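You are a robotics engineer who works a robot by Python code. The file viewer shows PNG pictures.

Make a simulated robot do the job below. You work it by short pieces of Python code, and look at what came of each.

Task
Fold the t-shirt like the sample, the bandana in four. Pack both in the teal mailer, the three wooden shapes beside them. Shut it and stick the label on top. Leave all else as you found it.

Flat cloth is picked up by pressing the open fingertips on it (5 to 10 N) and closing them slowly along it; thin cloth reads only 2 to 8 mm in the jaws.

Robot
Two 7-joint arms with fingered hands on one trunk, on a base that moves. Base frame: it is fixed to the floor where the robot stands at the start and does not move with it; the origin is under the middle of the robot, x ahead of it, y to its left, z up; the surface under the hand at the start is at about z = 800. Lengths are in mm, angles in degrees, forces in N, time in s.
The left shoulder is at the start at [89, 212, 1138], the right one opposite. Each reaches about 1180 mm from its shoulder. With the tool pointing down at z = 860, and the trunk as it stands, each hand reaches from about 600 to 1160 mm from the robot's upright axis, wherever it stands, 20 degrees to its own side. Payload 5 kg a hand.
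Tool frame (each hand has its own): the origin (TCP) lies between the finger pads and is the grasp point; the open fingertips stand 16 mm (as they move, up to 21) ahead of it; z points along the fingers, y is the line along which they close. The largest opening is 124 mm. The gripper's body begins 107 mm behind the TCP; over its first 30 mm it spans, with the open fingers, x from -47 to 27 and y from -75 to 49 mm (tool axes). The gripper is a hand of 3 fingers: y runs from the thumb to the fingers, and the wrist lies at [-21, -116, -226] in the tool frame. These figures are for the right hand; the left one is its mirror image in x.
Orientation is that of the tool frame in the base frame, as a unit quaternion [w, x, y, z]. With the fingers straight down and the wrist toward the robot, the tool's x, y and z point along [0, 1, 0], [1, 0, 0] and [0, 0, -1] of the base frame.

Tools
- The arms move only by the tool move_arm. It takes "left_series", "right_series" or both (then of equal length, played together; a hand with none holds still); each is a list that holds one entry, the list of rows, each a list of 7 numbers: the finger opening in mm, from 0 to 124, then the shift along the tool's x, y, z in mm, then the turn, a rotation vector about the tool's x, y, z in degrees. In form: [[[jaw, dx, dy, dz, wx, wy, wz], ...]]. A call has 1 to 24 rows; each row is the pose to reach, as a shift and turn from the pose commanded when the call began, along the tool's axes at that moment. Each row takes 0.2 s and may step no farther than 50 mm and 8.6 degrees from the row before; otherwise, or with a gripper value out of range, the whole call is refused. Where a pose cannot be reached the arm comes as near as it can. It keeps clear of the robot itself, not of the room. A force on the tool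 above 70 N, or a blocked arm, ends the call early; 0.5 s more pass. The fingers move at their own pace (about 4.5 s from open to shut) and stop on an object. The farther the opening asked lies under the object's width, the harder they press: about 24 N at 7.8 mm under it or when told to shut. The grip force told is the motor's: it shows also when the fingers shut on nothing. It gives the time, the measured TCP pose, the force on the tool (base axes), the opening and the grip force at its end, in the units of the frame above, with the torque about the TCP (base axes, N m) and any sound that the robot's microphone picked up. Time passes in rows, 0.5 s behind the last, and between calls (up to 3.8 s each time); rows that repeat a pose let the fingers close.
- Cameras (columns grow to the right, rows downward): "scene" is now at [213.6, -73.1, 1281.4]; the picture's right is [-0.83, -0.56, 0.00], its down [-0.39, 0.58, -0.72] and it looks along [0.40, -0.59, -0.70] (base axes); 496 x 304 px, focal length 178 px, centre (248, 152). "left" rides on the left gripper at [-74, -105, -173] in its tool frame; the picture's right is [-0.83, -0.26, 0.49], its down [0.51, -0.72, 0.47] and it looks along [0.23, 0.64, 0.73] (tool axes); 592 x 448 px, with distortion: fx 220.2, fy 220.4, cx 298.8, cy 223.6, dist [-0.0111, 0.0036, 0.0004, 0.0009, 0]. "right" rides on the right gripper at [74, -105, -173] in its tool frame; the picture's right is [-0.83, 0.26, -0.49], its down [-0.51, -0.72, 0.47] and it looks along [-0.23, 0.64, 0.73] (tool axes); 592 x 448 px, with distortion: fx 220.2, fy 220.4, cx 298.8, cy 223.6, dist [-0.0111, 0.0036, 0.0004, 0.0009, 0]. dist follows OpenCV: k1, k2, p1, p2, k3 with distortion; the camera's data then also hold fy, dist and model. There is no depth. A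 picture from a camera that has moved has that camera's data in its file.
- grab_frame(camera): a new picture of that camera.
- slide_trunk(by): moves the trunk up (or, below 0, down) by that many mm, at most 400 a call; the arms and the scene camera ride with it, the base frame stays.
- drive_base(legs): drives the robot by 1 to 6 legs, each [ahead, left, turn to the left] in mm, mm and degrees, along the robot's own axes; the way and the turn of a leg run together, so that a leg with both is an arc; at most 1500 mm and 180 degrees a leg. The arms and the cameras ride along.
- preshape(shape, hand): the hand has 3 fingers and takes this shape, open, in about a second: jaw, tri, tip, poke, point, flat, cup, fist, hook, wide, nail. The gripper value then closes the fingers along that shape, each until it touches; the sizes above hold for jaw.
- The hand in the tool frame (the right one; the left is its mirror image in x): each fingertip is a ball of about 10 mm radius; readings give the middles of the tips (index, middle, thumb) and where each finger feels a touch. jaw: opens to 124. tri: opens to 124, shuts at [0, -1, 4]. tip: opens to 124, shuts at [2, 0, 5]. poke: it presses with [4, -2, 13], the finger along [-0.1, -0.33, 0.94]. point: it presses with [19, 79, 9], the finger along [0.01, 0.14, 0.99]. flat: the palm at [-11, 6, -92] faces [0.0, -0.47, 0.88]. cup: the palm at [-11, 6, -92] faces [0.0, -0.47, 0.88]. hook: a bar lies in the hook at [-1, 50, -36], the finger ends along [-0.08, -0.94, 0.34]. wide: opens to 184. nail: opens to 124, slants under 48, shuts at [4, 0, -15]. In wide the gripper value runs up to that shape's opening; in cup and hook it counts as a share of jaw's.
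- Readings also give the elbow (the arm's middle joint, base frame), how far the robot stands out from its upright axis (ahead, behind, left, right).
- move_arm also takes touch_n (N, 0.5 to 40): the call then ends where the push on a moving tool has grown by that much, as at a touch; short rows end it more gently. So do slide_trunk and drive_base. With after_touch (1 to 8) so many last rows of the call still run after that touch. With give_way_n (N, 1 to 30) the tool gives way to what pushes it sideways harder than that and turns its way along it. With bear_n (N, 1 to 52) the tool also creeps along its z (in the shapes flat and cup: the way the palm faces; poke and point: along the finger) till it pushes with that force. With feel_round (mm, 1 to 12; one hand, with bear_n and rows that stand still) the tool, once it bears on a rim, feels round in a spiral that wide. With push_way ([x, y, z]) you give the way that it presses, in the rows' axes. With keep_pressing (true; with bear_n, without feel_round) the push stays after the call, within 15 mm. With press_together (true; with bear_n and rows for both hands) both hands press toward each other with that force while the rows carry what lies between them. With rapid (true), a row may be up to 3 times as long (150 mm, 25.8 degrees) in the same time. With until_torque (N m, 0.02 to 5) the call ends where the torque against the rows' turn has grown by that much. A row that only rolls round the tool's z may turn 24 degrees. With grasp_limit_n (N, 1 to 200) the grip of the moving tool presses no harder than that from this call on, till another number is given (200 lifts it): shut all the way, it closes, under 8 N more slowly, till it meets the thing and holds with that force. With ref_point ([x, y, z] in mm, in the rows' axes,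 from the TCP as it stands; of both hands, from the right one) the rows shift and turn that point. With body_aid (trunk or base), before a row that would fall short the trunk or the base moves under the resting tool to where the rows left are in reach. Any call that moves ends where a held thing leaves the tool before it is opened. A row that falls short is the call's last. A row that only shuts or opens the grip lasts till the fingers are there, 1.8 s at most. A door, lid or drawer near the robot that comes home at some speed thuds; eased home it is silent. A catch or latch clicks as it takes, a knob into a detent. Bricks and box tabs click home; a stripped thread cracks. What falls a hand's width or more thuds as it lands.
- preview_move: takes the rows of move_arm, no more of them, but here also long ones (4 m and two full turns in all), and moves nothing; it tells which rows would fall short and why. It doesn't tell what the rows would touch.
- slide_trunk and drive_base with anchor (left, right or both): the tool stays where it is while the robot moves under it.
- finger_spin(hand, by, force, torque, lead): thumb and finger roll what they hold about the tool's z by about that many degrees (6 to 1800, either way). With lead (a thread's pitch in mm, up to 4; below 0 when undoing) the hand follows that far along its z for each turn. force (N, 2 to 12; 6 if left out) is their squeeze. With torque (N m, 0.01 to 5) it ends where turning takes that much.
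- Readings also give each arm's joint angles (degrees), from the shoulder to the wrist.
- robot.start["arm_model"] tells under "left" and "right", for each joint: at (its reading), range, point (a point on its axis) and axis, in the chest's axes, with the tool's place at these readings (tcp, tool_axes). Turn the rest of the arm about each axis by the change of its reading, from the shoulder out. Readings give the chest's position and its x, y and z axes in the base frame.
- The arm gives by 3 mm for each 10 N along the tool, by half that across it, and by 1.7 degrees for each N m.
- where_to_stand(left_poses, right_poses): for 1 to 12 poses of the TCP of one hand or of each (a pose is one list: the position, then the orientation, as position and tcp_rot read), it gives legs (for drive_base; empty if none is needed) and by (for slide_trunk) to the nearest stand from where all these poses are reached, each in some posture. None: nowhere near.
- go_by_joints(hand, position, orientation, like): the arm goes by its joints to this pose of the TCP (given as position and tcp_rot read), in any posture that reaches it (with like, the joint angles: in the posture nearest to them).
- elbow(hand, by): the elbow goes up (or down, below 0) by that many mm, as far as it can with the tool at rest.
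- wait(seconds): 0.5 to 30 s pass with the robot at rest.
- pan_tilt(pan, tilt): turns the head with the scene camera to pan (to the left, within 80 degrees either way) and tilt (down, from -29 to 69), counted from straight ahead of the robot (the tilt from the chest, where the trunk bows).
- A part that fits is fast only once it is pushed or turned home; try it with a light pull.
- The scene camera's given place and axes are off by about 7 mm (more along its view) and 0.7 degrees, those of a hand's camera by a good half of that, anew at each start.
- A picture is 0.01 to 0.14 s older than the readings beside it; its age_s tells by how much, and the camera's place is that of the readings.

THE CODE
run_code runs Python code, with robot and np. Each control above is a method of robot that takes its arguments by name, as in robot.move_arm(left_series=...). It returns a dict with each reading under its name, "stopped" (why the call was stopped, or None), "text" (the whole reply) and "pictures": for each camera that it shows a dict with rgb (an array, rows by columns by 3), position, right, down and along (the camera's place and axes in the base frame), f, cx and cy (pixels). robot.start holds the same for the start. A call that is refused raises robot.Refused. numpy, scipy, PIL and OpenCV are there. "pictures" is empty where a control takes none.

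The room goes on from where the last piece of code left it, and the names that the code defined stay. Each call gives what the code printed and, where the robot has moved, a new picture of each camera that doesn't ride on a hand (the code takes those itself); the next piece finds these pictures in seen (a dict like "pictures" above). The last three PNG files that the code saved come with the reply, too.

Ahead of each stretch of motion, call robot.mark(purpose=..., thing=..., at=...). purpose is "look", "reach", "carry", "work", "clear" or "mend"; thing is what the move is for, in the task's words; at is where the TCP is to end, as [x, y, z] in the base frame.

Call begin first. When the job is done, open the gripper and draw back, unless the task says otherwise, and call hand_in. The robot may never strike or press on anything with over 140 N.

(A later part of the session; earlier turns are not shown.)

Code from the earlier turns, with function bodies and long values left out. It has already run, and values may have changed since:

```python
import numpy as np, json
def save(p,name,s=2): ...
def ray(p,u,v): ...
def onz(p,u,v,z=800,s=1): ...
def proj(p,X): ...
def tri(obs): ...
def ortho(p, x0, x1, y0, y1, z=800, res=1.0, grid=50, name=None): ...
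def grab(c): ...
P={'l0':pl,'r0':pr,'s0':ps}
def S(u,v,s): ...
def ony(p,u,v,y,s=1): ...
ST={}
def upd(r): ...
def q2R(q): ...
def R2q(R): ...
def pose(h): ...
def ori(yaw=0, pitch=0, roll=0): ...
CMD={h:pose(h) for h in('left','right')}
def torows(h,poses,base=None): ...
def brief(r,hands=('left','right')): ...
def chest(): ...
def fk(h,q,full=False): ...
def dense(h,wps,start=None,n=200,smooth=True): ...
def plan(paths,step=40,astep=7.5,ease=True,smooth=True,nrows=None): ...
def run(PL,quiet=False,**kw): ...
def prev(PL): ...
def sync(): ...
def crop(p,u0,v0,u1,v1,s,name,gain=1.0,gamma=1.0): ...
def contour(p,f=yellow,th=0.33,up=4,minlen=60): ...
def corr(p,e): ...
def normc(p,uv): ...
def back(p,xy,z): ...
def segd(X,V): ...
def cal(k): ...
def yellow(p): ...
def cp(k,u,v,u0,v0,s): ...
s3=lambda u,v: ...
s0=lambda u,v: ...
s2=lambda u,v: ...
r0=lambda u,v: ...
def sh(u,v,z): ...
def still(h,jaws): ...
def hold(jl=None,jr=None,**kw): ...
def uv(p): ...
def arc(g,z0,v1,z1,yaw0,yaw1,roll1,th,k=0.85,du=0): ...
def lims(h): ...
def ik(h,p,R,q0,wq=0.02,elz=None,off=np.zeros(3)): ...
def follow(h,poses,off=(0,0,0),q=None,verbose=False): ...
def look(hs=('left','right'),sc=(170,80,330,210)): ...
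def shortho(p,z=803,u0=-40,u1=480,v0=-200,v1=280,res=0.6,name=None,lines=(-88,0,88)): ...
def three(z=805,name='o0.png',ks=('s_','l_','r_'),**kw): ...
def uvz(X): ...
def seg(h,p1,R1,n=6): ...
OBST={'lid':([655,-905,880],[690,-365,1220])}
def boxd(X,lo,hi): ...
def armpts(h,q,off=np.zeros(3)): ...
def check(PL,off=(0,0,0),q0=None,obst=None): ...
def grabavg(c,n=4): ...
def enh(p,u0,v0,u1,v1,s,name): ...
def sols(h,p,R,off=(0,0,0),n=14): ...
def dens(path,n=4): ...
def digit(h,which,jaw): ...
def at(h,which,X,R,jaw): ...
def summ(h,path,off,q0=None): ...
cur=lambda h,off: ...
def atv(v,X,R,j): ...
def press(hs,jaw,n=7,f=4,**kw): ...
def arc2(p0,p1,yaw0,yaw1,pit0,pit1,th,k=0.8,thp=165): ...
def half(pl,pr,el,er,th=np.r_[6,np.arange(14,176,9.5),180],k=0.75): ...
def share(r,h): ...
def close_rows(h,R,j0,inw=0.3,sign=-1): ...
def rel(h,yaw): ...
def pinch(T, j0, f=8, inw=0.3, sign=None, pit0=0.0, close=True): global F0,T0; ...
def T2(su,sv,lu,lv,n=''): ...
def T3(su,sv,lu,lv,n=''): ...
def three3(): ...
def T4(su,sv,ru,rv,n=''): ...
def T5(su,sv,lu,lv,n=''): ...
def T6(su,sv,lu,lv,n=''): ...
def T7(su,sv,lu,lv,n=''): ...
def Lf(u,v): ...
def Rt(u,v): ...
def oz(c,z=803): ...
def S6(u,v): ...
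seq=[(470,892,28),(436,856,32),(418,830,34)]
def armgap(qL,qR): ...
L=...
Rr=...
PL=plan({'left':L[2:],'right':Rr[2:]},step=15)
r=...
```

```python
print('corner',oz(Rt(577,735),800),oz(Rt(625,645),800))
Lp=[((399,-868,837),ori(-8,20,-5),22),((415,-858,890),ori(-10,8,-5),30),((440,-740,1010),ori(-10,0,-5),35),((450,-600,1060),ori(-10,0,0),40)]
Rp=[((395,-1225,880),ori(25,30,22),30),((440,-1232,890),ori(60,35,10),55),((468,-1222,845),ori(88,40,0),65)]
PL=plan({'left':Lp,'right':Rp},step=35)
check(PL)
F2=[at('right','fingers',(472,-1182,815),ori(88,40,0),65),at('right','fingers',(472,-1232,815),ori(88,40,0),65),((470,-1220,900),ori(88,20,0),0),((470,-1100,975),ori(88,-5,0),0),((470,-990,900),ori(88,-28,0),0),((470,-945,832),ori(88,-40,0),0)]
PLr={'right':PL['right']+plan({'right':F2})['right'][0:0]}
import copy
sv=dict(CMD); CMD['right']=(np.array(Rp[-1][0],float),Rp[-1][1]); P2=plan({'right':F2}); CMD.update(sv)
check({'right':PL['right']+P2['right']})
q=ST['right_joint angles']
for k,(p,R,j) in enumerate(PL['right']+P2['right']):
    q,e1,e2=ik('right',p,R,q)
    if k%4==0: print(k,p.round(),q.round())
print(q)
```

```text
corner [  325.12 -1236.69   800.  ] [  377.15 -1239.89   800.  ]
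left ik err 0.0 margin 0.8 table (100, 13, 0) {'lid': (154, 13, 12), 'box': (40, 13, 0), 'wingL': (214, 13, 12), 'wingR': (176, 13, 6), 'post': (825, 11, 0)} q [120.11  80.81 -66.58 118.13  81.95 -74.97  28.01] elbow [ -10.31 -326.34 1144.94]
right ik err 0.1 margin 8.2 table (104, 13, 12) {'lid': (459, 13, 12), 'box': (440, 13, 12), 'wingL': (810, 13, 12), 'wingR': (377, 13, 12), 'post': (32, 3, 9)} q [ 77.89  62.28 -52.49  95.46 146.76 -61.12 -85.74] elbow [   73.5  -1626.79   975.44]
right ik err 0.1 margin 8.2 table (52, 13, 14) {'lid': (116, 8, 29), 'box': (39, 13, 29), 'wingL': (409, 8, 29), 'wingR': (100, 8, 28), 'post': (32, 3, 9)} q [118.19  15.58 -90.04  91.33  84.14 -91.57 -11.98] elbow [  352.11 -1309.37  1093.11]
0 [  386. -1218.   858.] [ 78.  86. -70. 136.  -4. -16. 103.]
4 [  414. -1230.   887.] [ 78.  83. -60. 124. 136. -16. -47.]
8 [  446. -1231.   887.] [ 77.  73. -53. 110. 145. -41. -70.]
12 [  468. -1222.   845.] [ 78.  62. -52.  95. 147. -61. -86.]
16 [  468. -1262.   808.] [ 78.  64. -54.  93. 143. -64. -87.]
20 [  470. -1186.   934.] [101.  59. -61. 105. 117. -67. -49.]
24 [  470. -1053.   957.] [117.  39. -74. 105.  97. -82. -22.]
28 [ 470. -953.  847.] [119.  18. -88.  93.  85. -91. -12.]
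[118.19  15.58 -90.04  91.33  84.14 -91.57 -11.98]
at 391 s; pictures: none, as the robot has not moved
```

```python
OB_=dict(OBST); print(OBST)
Lp=[((400,-867,837),ori(-8,19,-5),22),((418,-858,885),ori(-10,8,-5),28),((470,-845,985),ori(-12,0,-5),35)]
Rp=[((395,-1225,875),ori(15,22,26),28),((435,-1232,905),ori(45,25,15),48)]
PL=plan({'left':Lp,'right':Rp},step=30,astep=6)
if check(PL):
    r=run(PL)
    P['s_']=grab('scene'); im=ortho(cal('s_'),330,600,-1260,-850,z=806,res=0.4,grid=20,name='o.png')
    robot.mark(purpose='reach',thing='bandana end',at=[468,-1215,840])
    r=upd(robot.drive_base(legs=[[-105,150,0]],anchor='right')); sync(); brief(r,('left','right')); print(r['robot x, y, heading'])
```

```text
{'lid': ([655, -815, 880], [680, -445, 1220]), 'box': ([398, -800, 800], [668, -422, 891]), 'wingL': ([662, -450, 890], [688, -368, 1125]), 'wingR': ([655, -905, 890], [675, -810, 1125]), 'post': ([-900, -1840, 0], [190, -1760, 960])}
left ik err 0.0 margin 0.7 table (99, 13, 0) {'lid': (134, 13, 7), 'box': (38, 13, 1), 'wingL': (336, 6, 7), 'wingR': (133, 13, 7), 'post': (823, 11, 0)} q [116.9   58.85 -72.4  125.13  66.7  -76.08  56.19] elbow [ 156.52 -401.03 1115.85]
right ik err 0.0 margin 7.9 table (114, 13, 0) {'lid': (470, 13, 7), 'box': (444, 13, 0), 'wingL': (816, 13, 7), 'wingR': (390, 13, 7), 'post': (66, 3, 7)} q [ 92.91  79.68 -68.05 120.23 117.99 -28.03 -26.55] elbow [   -6.22 -1681.51  1088.56]
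t 393.8 stopped: None
  left [469.6, -845.9, 984.6] F [-0.2, -0.5, 0.0] open 35.0 grip 0.0 J [117.6, 58.9, -73.2, 125.2, 66.8, -75.7, 56.2] elb [157.0, -401.0, 1117.9]
  right [435.3, -1232.2, 904.8] F [-0.2, 0.2, 0.9] open 47.3 grip 0.1 J [102.5, 80.1, -78.6, 120.1, 121.2, -26.6, -29.1] elb [-3.2, -1682.3, 1102.0]
  > left joints allow a turn about the tool's z of: [220.0, -120.0]
  > right joints allow a turn about the tool's z of: [0.0, -170.0]
  > stops so far: 1
t 398.2 stopped: None
  left [365.3, -698.9, 984.5] F [-0.1, -0.2, 0.0] open 35.0 grip 0.0 J [118.5, 59.1, -74.3, 125.3, 67.0, -75.2, 56.4] elb [51.1, -254.1, 1122.1]
  right [437.2, -1235.6, 904.6] F [-0.2, 0.0, 0.8] open 47.3 grip 0.1 J [100.3, 75.7, -72.2, 93.4, 140.5, -45.1, -52.9] elb [-74.9, -1526.0, 1086.9]
  > stops so far: 1
[-308.9, -858.8, 0.4]
at 398 s; pictures: scene, o.png
```

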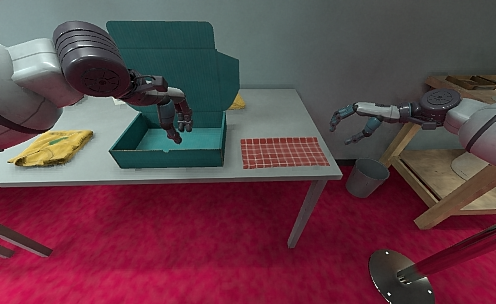

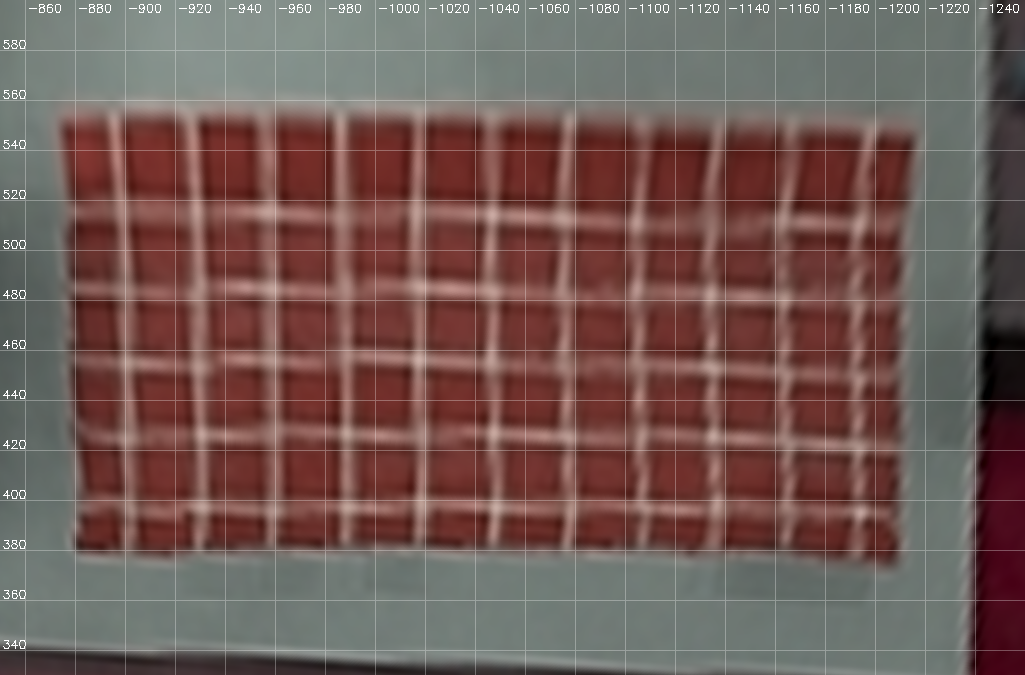

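```python
RE=ori(88,40,0)
PL=plan({'right':[at('right','fingers',(470,-1188,872),RE,68)],'left':[((400,-520,1040),ori(-10,0,0),40)]},step=35,astep=6)
if check(PL):
    r=run(PL)
    P['r_']=grabavg('right',2); P['s_']=grab('scene')
    save(P['r_'],'r.png')
    im=ortho(cal('r_'),340,600,-1300,-1100,z=801,res=0.3,grid=20,name='o.png')
```

```text
right ik err 0.0 margin 9.8 table (107, 13, 7) {'lid': (462, 13, 7), 'box': (442, 13, 6), 'wingL': (813, 13, 6), 'wingR': (380, 13, 7), 'post': (181, 3, 0)} q [ 94.4   57.15 -65.26  63.4  154.12 -82.58 -95.71] elbow [   39.76 -1454.26  1009.62]
left ik err 0.0 margin 19.2 table (253, 13, 0) {'lid': (204, 13, 7), 'box': (162, 13, 0), 'wingL': (221, 13, 7), 'wingR': (266, 13, 0), 'post': (1037, 11, 0)} q [121.83  71.07 -71.25 115.27  76.09 -74.87  34.68] elbow [ -36.58 -205.48 1142.5 ]
t 400.2 stopped: None
  right [464.7, -1224.2, 847.3] F [-0.5, 0.6, 1.4] open 66.4 grip 0.0 J [87.5, 54.7, -51.7, 63.3, 146.0, -85.1, -91.5] elb [35.8, -1444.2, 977.8]
  left [399.4, -520.1, 1039.9] F [-0.2, -0.3, 0.1] open 37.5 grip 0.1 J [121.6, 71.1, -71.0, 115.1, 76.4, -74.8, 34.4] elb [-37.0, -205.1, 1142.1]
  > left joints allow a turn about the tool's z of: [190.0, -150.0]
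  > right joints allow a turn about the tool's z of: [260.0, -80.0]
  > stops so far: 1
at 400 s; pictures: scene, r.png, o.png
```

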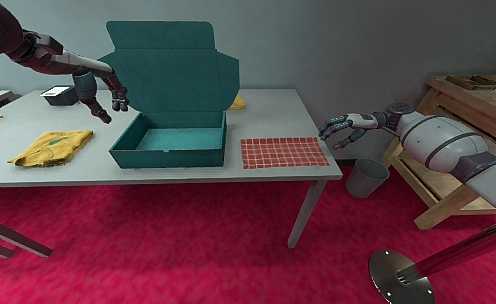

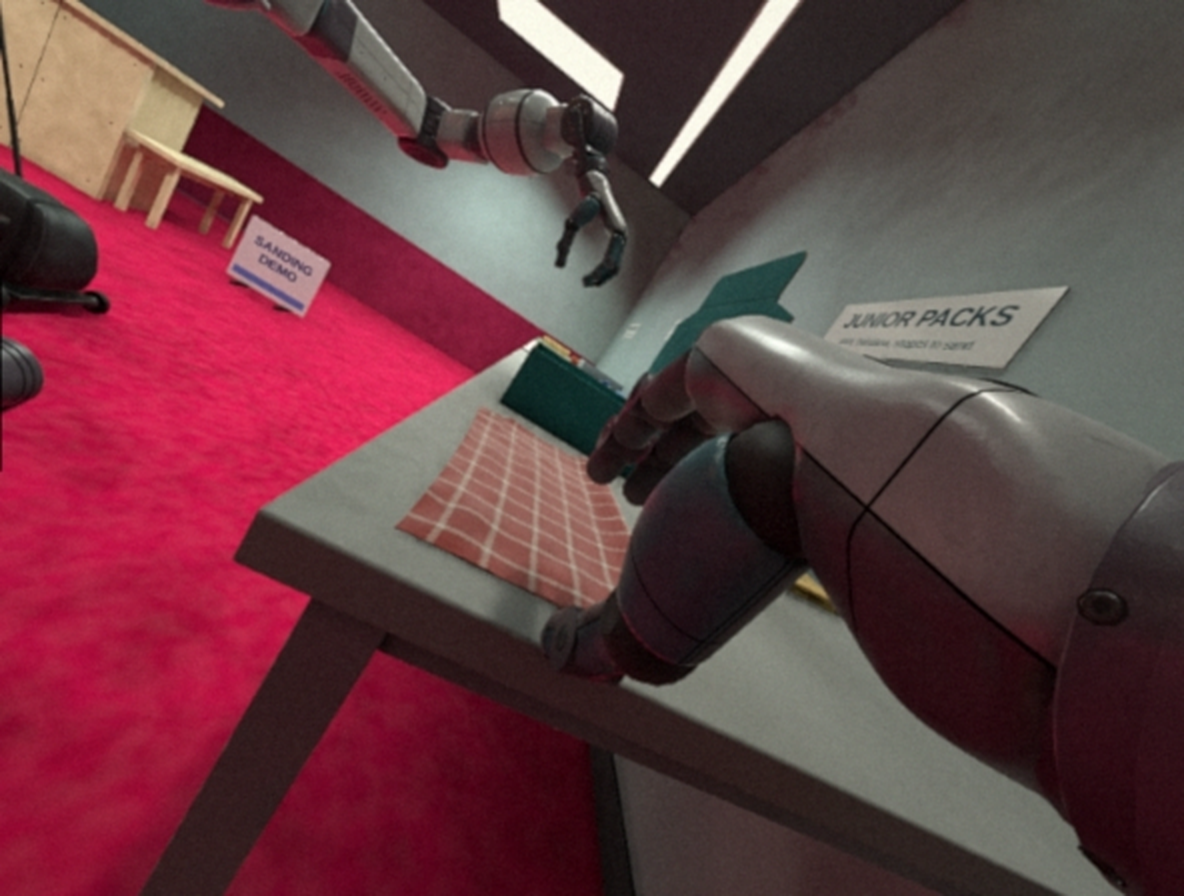

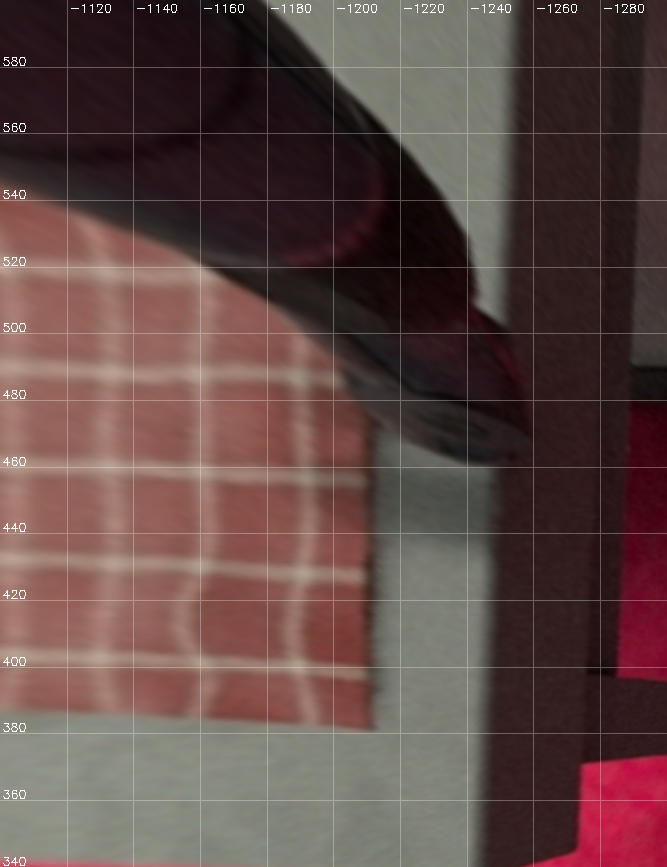

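```python
def down_way(h): return [float(v) for v in CMD[h][1].inv().apply([0,0,-1])]
robot.mark(purpose='reach',thing='bandana end',at=[466,-1226,792])
R0=ori(88,32,0)
r=run(plan({'right':[at('right','fingers',(472,-1186,830),R0,73)]},step=20),quiet=True)
print(r['stopped'],r['right_wrist_force'],r['right_opening'])
F0=np.array(r['right_wrist_force'])
rows=[at('right','fingers',(472,-1186,z),R0,73) for z in (826,822,818,815,812,809)]
r=run({'right':rows},touch_n=3.5)
p,R=pose('right'); tips=[p+R.apply(t) for t in r['right_fingertips']]; print(tips)
print(r['text'][:900])
```

```text
None [-0.1, 0.8, 1.2] 71.7
t 402.5 stopped: None
  right [466.7, -1227.2, 789.1] F [-0.3, 0.6, 0.7] open 72.0 grip 0.0 J [86.8, 53.4, -53.4, 62.3, 138.3, -83.6, -92.6] elb [40.9, -1437.0, 969.0]
  > right joints allow a turn about the tool's z of: [250.0, -90.0]
  > stops so far: 1
[array([  458.73, -1184.78,   809.47]), array([  483.92, -1185.71,   809.57]), array([  465.3 , -1264.67,   760.81])]
time: 402.5
left_position: [399.3, -520.1, 1039.8]
left_tcp_rot: [0.0, 0.767, 0.642, -0.002]
left_wrist_force: [-0.3, -0.1, 0.0]
left_torque: [0.01, -0.02, 0.02]
left_opening: 37.5
left_grip_force: 0.1
left_shape: jaw
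left_fingertips: [[-9.1, 29.5, 5.4], [15.9, 29.2, 4.6], [-0.3, -29.6, 3.3]]
left_joint angles: [121.6, 71.0, -71.0, 115.2, 76.3, -74.9, 34.5]
left_elbow: [-37.0, -205.1, 1142.1]
right_position: [466.7, -1227.2, 789.1]
right_tcp_rot: [0.003, 0.016, 0.961, 0.277]
right_wrist_force: [-0.3, 0.6, 0.7]
right_torque: [-0.17, -0.05, -0.01]
right_opening: 72.0
right_grip_force: 0.0
right_shape: jaw
right_fingertips: [[9.4, 46.5, 5.2], [-15.8, 46.5, 5.0], [0.1, -46.8, 4.0]]
right_joint angles: [86.8, 53.4, -53.4, 62.3, 138.3, -83.6, -92.6]
right_elbow: [40.9, -1437.0, 969.0]
right joints allow a turn about the tool's z of: [250.0, -90.0]
trunk travel left (down, up): [-328.0, 235.0]
at 403 s; pictures: scene
```

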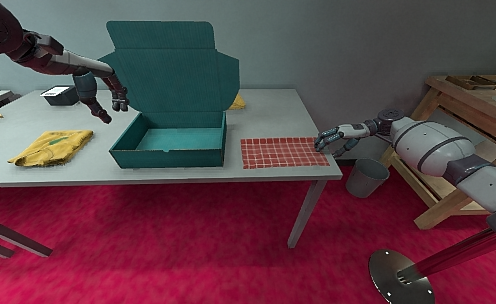

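```python
rows=[at('right','fingers',(472,-1183,z),R0,73) for z in (807,805,803,801,799)]
r=run({'right':rows},touch_n=3.0)
p,R=pose('right'); tips=[p+R.apply(t) for t in r['right_fingertips']]; print(tips)
print([k for k in r if 'touch' in k or 'feel' in k], r['right_torque'])
P['r2']=grab('right'); save(P['r2'],'r.png')
for z in (800,797,794): print(z,oz(Rt(400,578),z),oz(Rt(530,640),z),oz(Rt(500,580),z+2))
```

```text
t 403.8 stopped: stopped in row 4 (right hand): the force on the tool changed by as much as was asked; the commanded pose now lies on the row's line, as far along as the tool got
  right [466.3, -1224.2, 786.8] F [-0.2, 0.8, 1.7] open 73.1 grip 0.1 J [87.3, 53.6, -54.9, 62.5, 139.3, -83.0, -93.1] elb [42.0, -1437.0, 971.2]
  > right joints allow a turn about the tool's z of: [250.0, -90.0]
  > stops so far: 1
  > stopped in row 4 (right hand): the force on the tool changed by as much as was asked; the commanded pose now lies on the row's line, as far along as the tool got
[array([  459.91, -1182.51,   806.74]), array([  484.12, -1182.72,   807.62]), array([  464.9 , -1261.67,   758.51])]
[] [-0.16, -0.05, 0.01]
800 [  393.9  -1244.05   800.  ] [  455.79 -1246.31   800.  ] [  437.39 -1215.12   802.  ]
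797 [  394.14 -1239.62   797.  ] [  457.64 -1241.94   797.  ] [  438.78 -1209.84   799.  ]
794 [  394.37 -1235.19   794.  ] [  459.5  -1237.57   794.  ] [  440.18 -1204.56   796.  ]
at 404 s; pictures: scene, r.png
```

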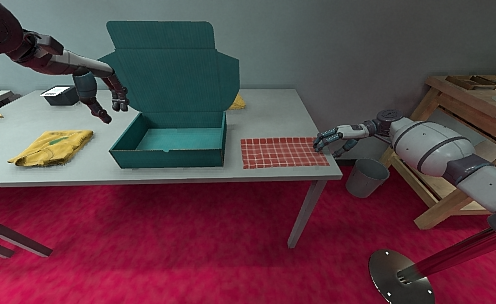

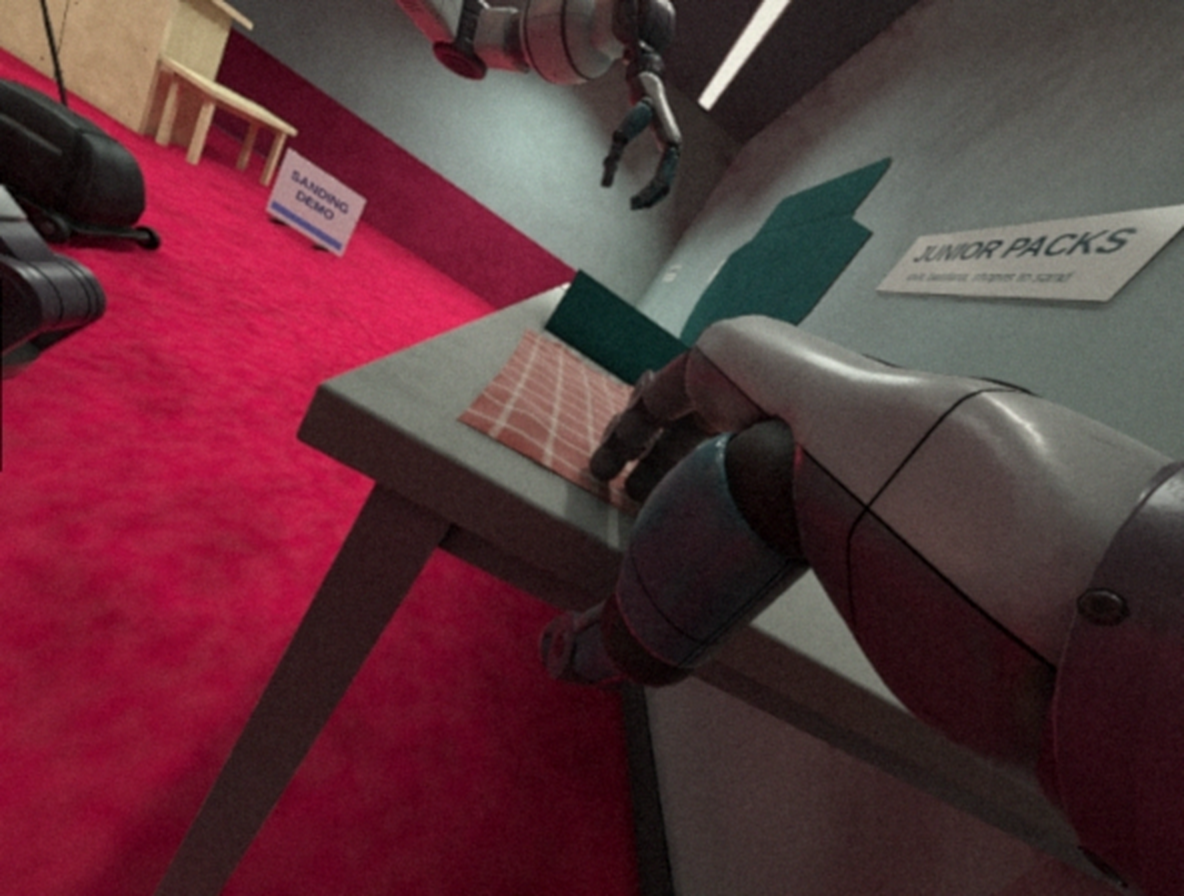

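```python
tc,e=tri([Rt(258,513),cp('r2',319,387,0,0,2)]);print('table corner',tc,e)
cc,e=tri([Rt(396,528),cp('r2',458,420,0,0,2)]);print('cloth corner',cc,e)
ye=onz(cal('r2'),610/2,545/2,796); print('edge',ye)
robot.mark(purpose='work',thing='bandana end',at=[468,-1245,802])
n=10
rows=[at('right','fingers',(472,-1183-52*s,806),ori(88,32+10*s,0),73-37*s) for s in np.linspace(0,1,n+1)]
rows=[rows[0]]+rows
r=run({'right':rows},bear_n=4,push_way=down_way('right'))
p,R=pose('right'); tips=[p+R.apply(t) for t in r['right_fingertips']]; print(tips)
P['r2']=grab('right'); crop(P['r2'],150,130,400,370,4,'r.png',gain=1.6)
P['s_']=grab('scene'); crop(P['s_'],230,110,380,200,7,'s.png',gain=1.3)
```

```text
table corner [  334.12 -1235.18   794.16] [0.1936270316442739, 0.193627031644255]
cloth corner [  382.   -1206.93   798.3 ] [0.18917503650333367, 0.18917503650356543]
edge [  465.19 -1240.57   796.  ]
t 406.7 stopped: None
  right [467.9, -1258.3, 790.8] F [-0.6, 0.1, 4.0] open 38.6 grip 0.1 J [85.4, 51.0, -50.4, 52.2, 145.6, -91.1, -98.2] elb [49.0, -1423.9, 955.1]
  > right joints allow a turn about the tool's z of: [270.0, -40.0]
  > stops so far: 1
[array([  460.42, -1233.18,   806.29]), array([  484.64, -1233.2 ,   807.  ]), array([  466.95, -1276.63,   770.07])]
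at 407 s; pictures: scene, r.png, s.png
```

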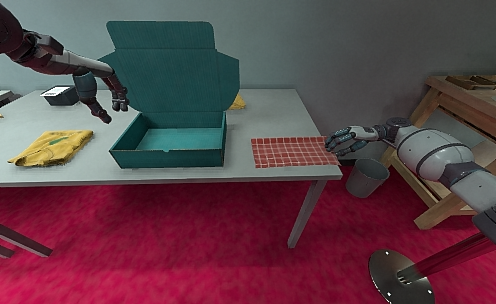

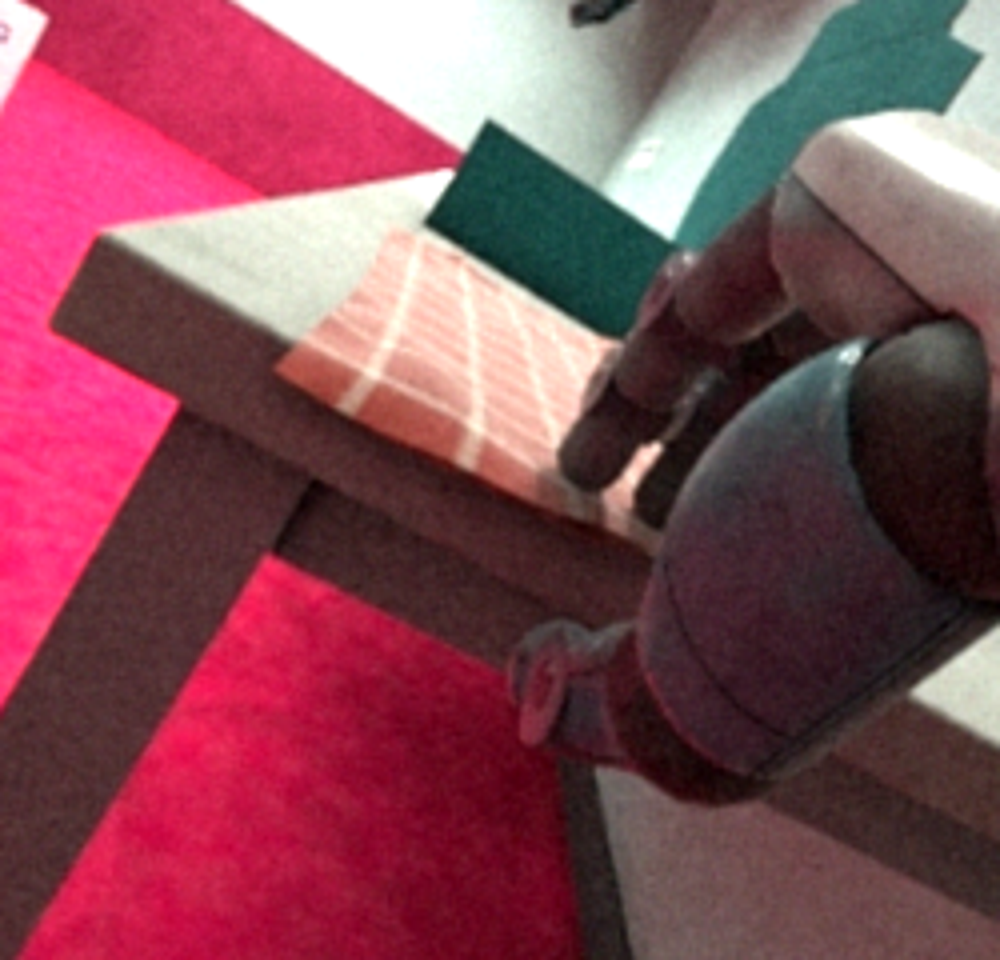

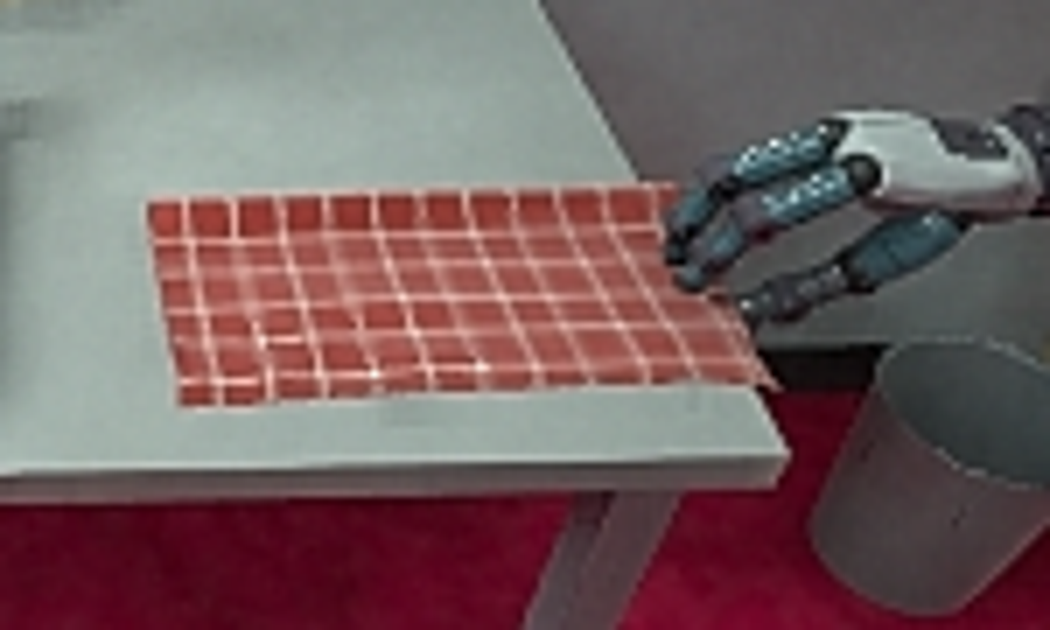

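```python
RE=ori(88,42,0)
js=[32,28,24,20,16,12,8,4,0,0,0]
ys=[-1235,-1235.5,-1236,-1237,-1238,-1239,-1240,-1241,-1241,-1241,-1241]
rows=[at('right','fingers',(472,y,806),RE,j) for y,j in zip(ys,js)]
r=run({'right':rows})
if not r['stopped']:
    robot.mark(purpose='work',thing='bandana',at=[468,-950,826])
    p,R=CMD['right']
    r=run(plan({'right':[(p+np.array([0,2,25]),ori(88,38,0),0),(p+np.array([0,22,70]),ori(88,28,0),0)]},step=20))
P['r2']=grab('right'); crop(P['r2'],130,150,400,390,4,'r.png',gain=1.6)
P['s_']=grab('scene'); crop(P['s_'],230,100,380,190,7,'s.png',gain=1.3)
```

```text
t 409.4 stopped: None
  right [467.3, -1252.0, 804.2] F [-0.1, 1.5, 6.3] open 0.0 grip 24.3 J [85.5, 51.5, -49.8, 54.2, 145.6, -90.7, -96.8] elb [47.0, -1427.2, 958.2]
  > right joints allow a turn about the tool's z of: [270.0, -70.0]
  > stops so far: 1
t 411.2 stopped: None
  right [467.3, -1228.9, 872.5] F [-0.3, 0.3, 0.8] open 0.0 grip 23.6 J [92.7, 56.5, -53.6, 68.4, 135.6, -83.9, -84.1] elb [39.1, -1452.9, 1006.8]
  > right joints allow a turn about the tool's z of: [240.0, -90.0]
  > stops so far: 1
at 413 s; pictures: scene, r.png, s.png
```

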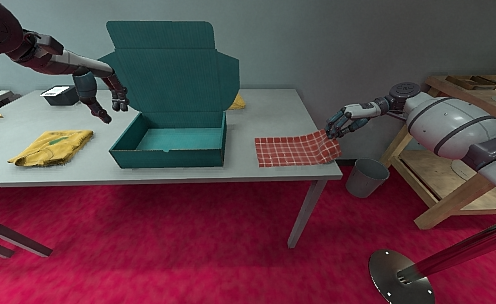

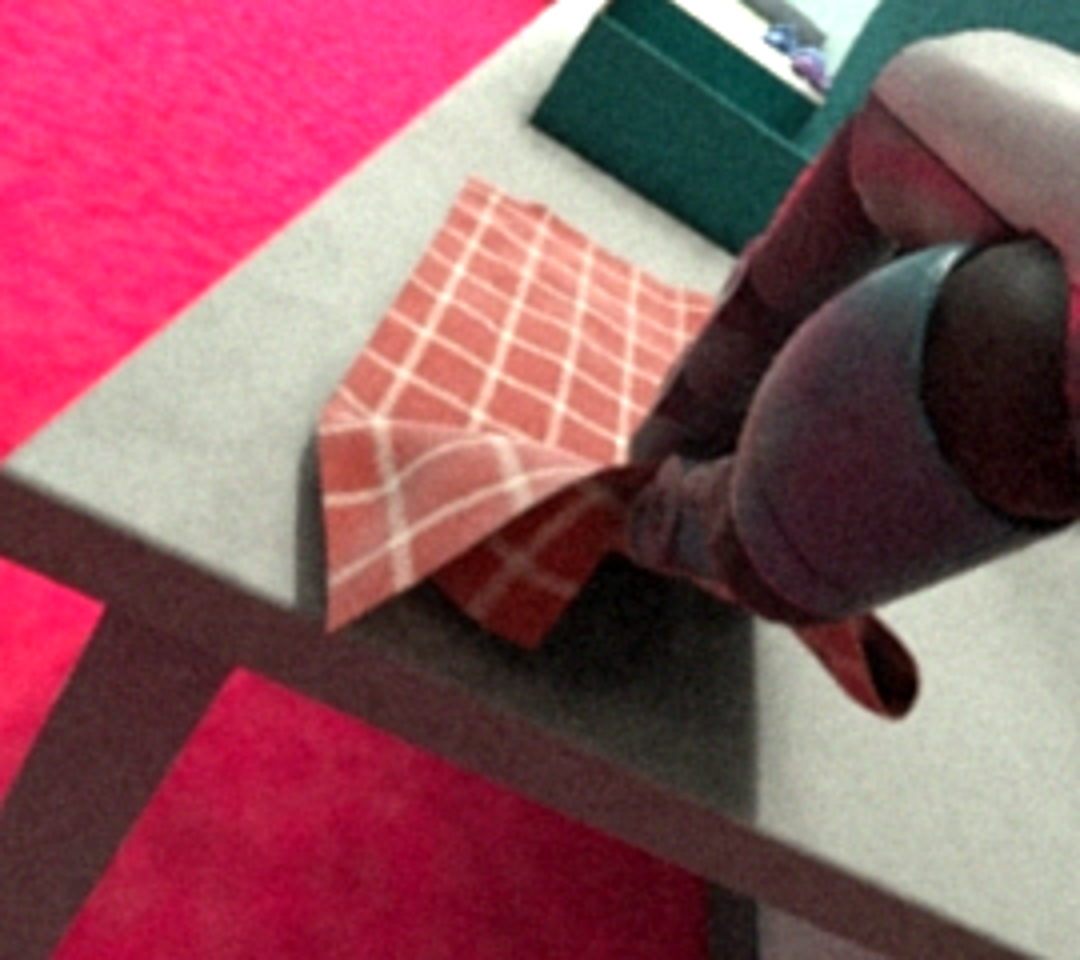

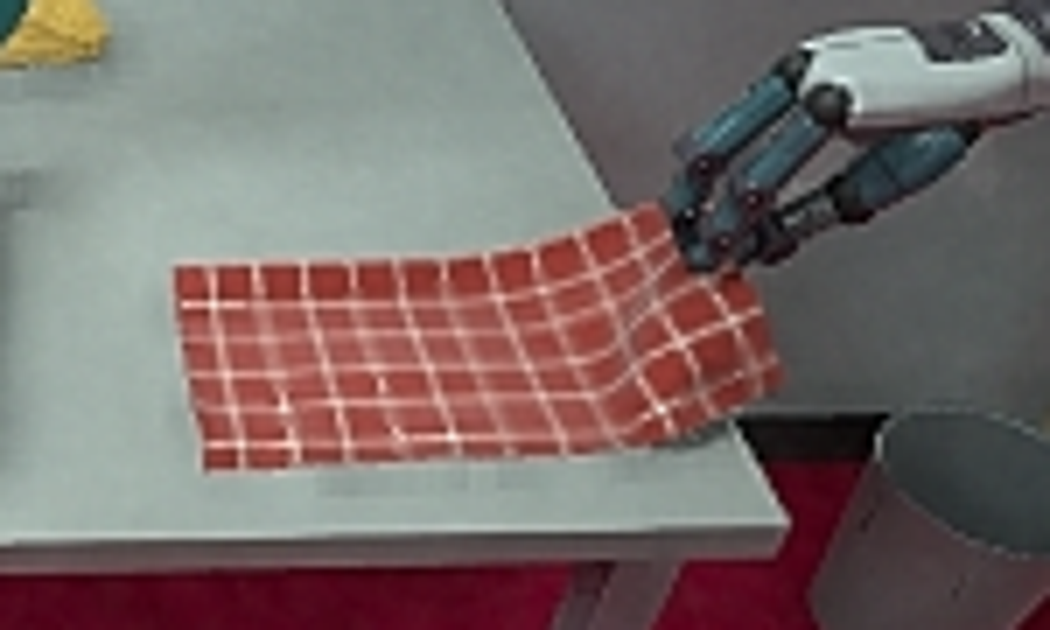

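```python
def S7(u,v): return cp('s_',u,v,230,100,7)
a=oz(S7(205,470),803); b=oz(S7(173,266),815); print(a,b)
print('right cam', oz(cp('r2',472,178,130,150,4),798), tri([S7(205,470),cp('r2',472,178,130,150,4)]))
yl=(a[1]+b[1])/2; ym=yl-164; print(yl,ym)
seq=[(-75,112,12),(-5,132,-6),(50,114,-20),(88,90,-30),(118,58,-37)]
PL=plan({'right':[((467,ym+d,798+h),ori(88,p,0),0) for d,h,p in seq]},step=20,astep=6)
if check(PL):
    r=run(PL)
    P['r2']=grab('right'); save(P['r2'],'r.png')
    P['s_']=grab('scene'); crop(P['s_'],220,90,350,190,8,'s.png',gain=1.3)
    P['l_']=grab('left'); save(P['l_'],'l.png')
```

```text
[ 385.6  -938.61  803.  ] [ 548.14 -937.25  815.  ]
right cam [ 392.44 -928.64  798.  ] (array([ 390.82, -938.75,  800.32]), [2.103576490765935, 2.1035764907658794])
-937.9289895674897 -1101.9289895674897
right ik err 0.0 margin 21.9 table (90, 13, 15) {'lid': (146, 8, 15), 'box': (85, 13, 15), 'wingL': (459, 8, 15), 'wingR': (107, 8, 15), 'post': (225, 3, 0)} q [116.27  30.7  -82.63  85.98  83.42 -93.13 -33.02] elbow [  207.49 -1282.45  1085.92]
t 421.2 stopped: None
  right [465.2, -983.9, 855.8] F [0.8, -0.3, -0.1] open 0.0 grip 24.0 J [116.6, 31.0, -83.2, 86.4, 83.9, -92.4, -32.8] elb [206.2, -1285.1, 1089.2]
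  > right joints allow a turn about the tool's z of: [200.0, -110.0]
  > stops so far: 1
at 421 s; pictures: scene, r.png, s.png, l.png
```

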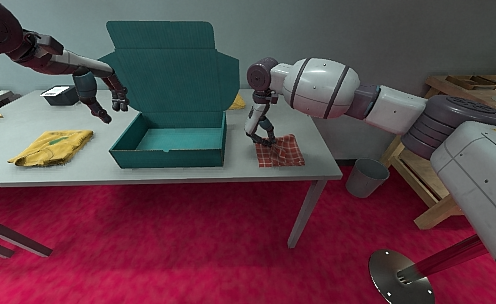

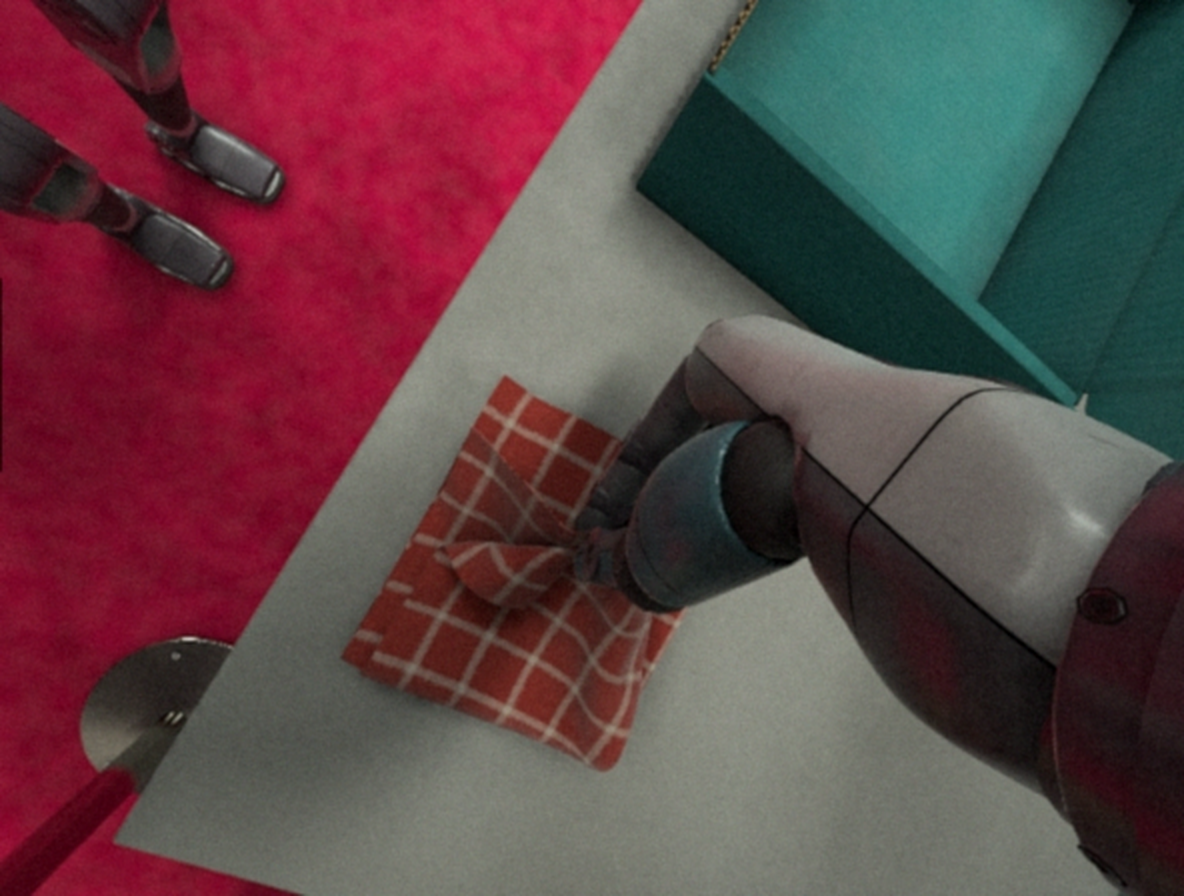

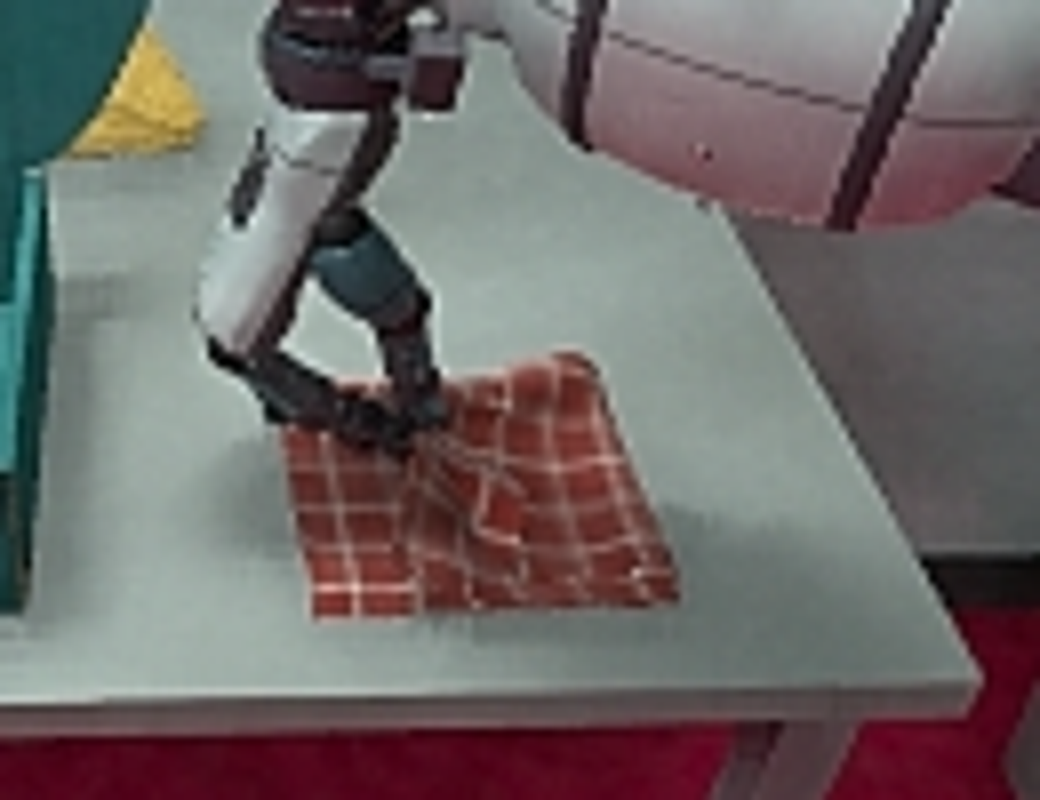

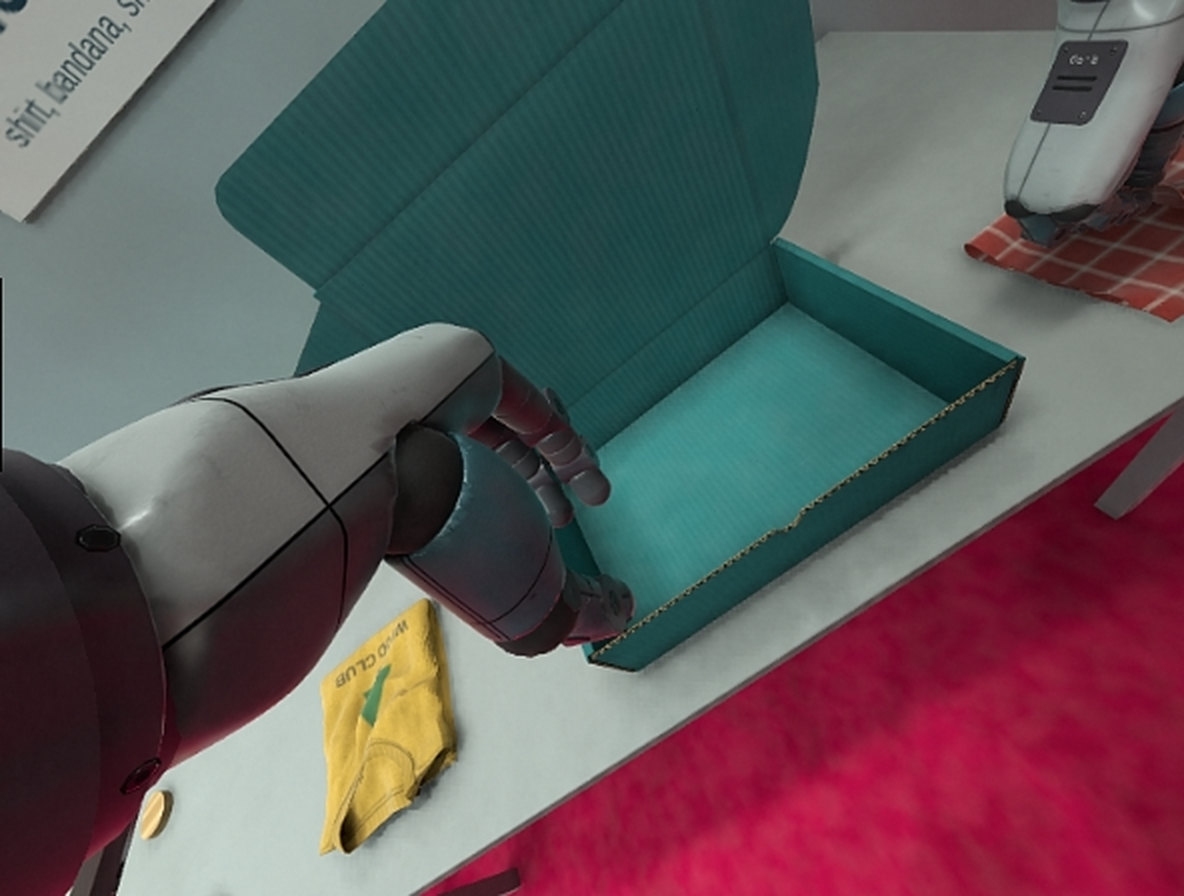

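```python
P['r2']=grabavg('right',3); P['s_']=grabavg('scene',3)
crop(P['r2'],160,175,355,395,5,'r.png',gain=1.7)
im=ortho(cal('r2'),350,590,-1150,-900,z=805,res=0.25,grid=20,name='o.png')
crop(P['s_'],245,120,315,175,14,'s.png',gain=1.4)
```

```text
at 421 s; pictures: r.png, o.png, s.png
```

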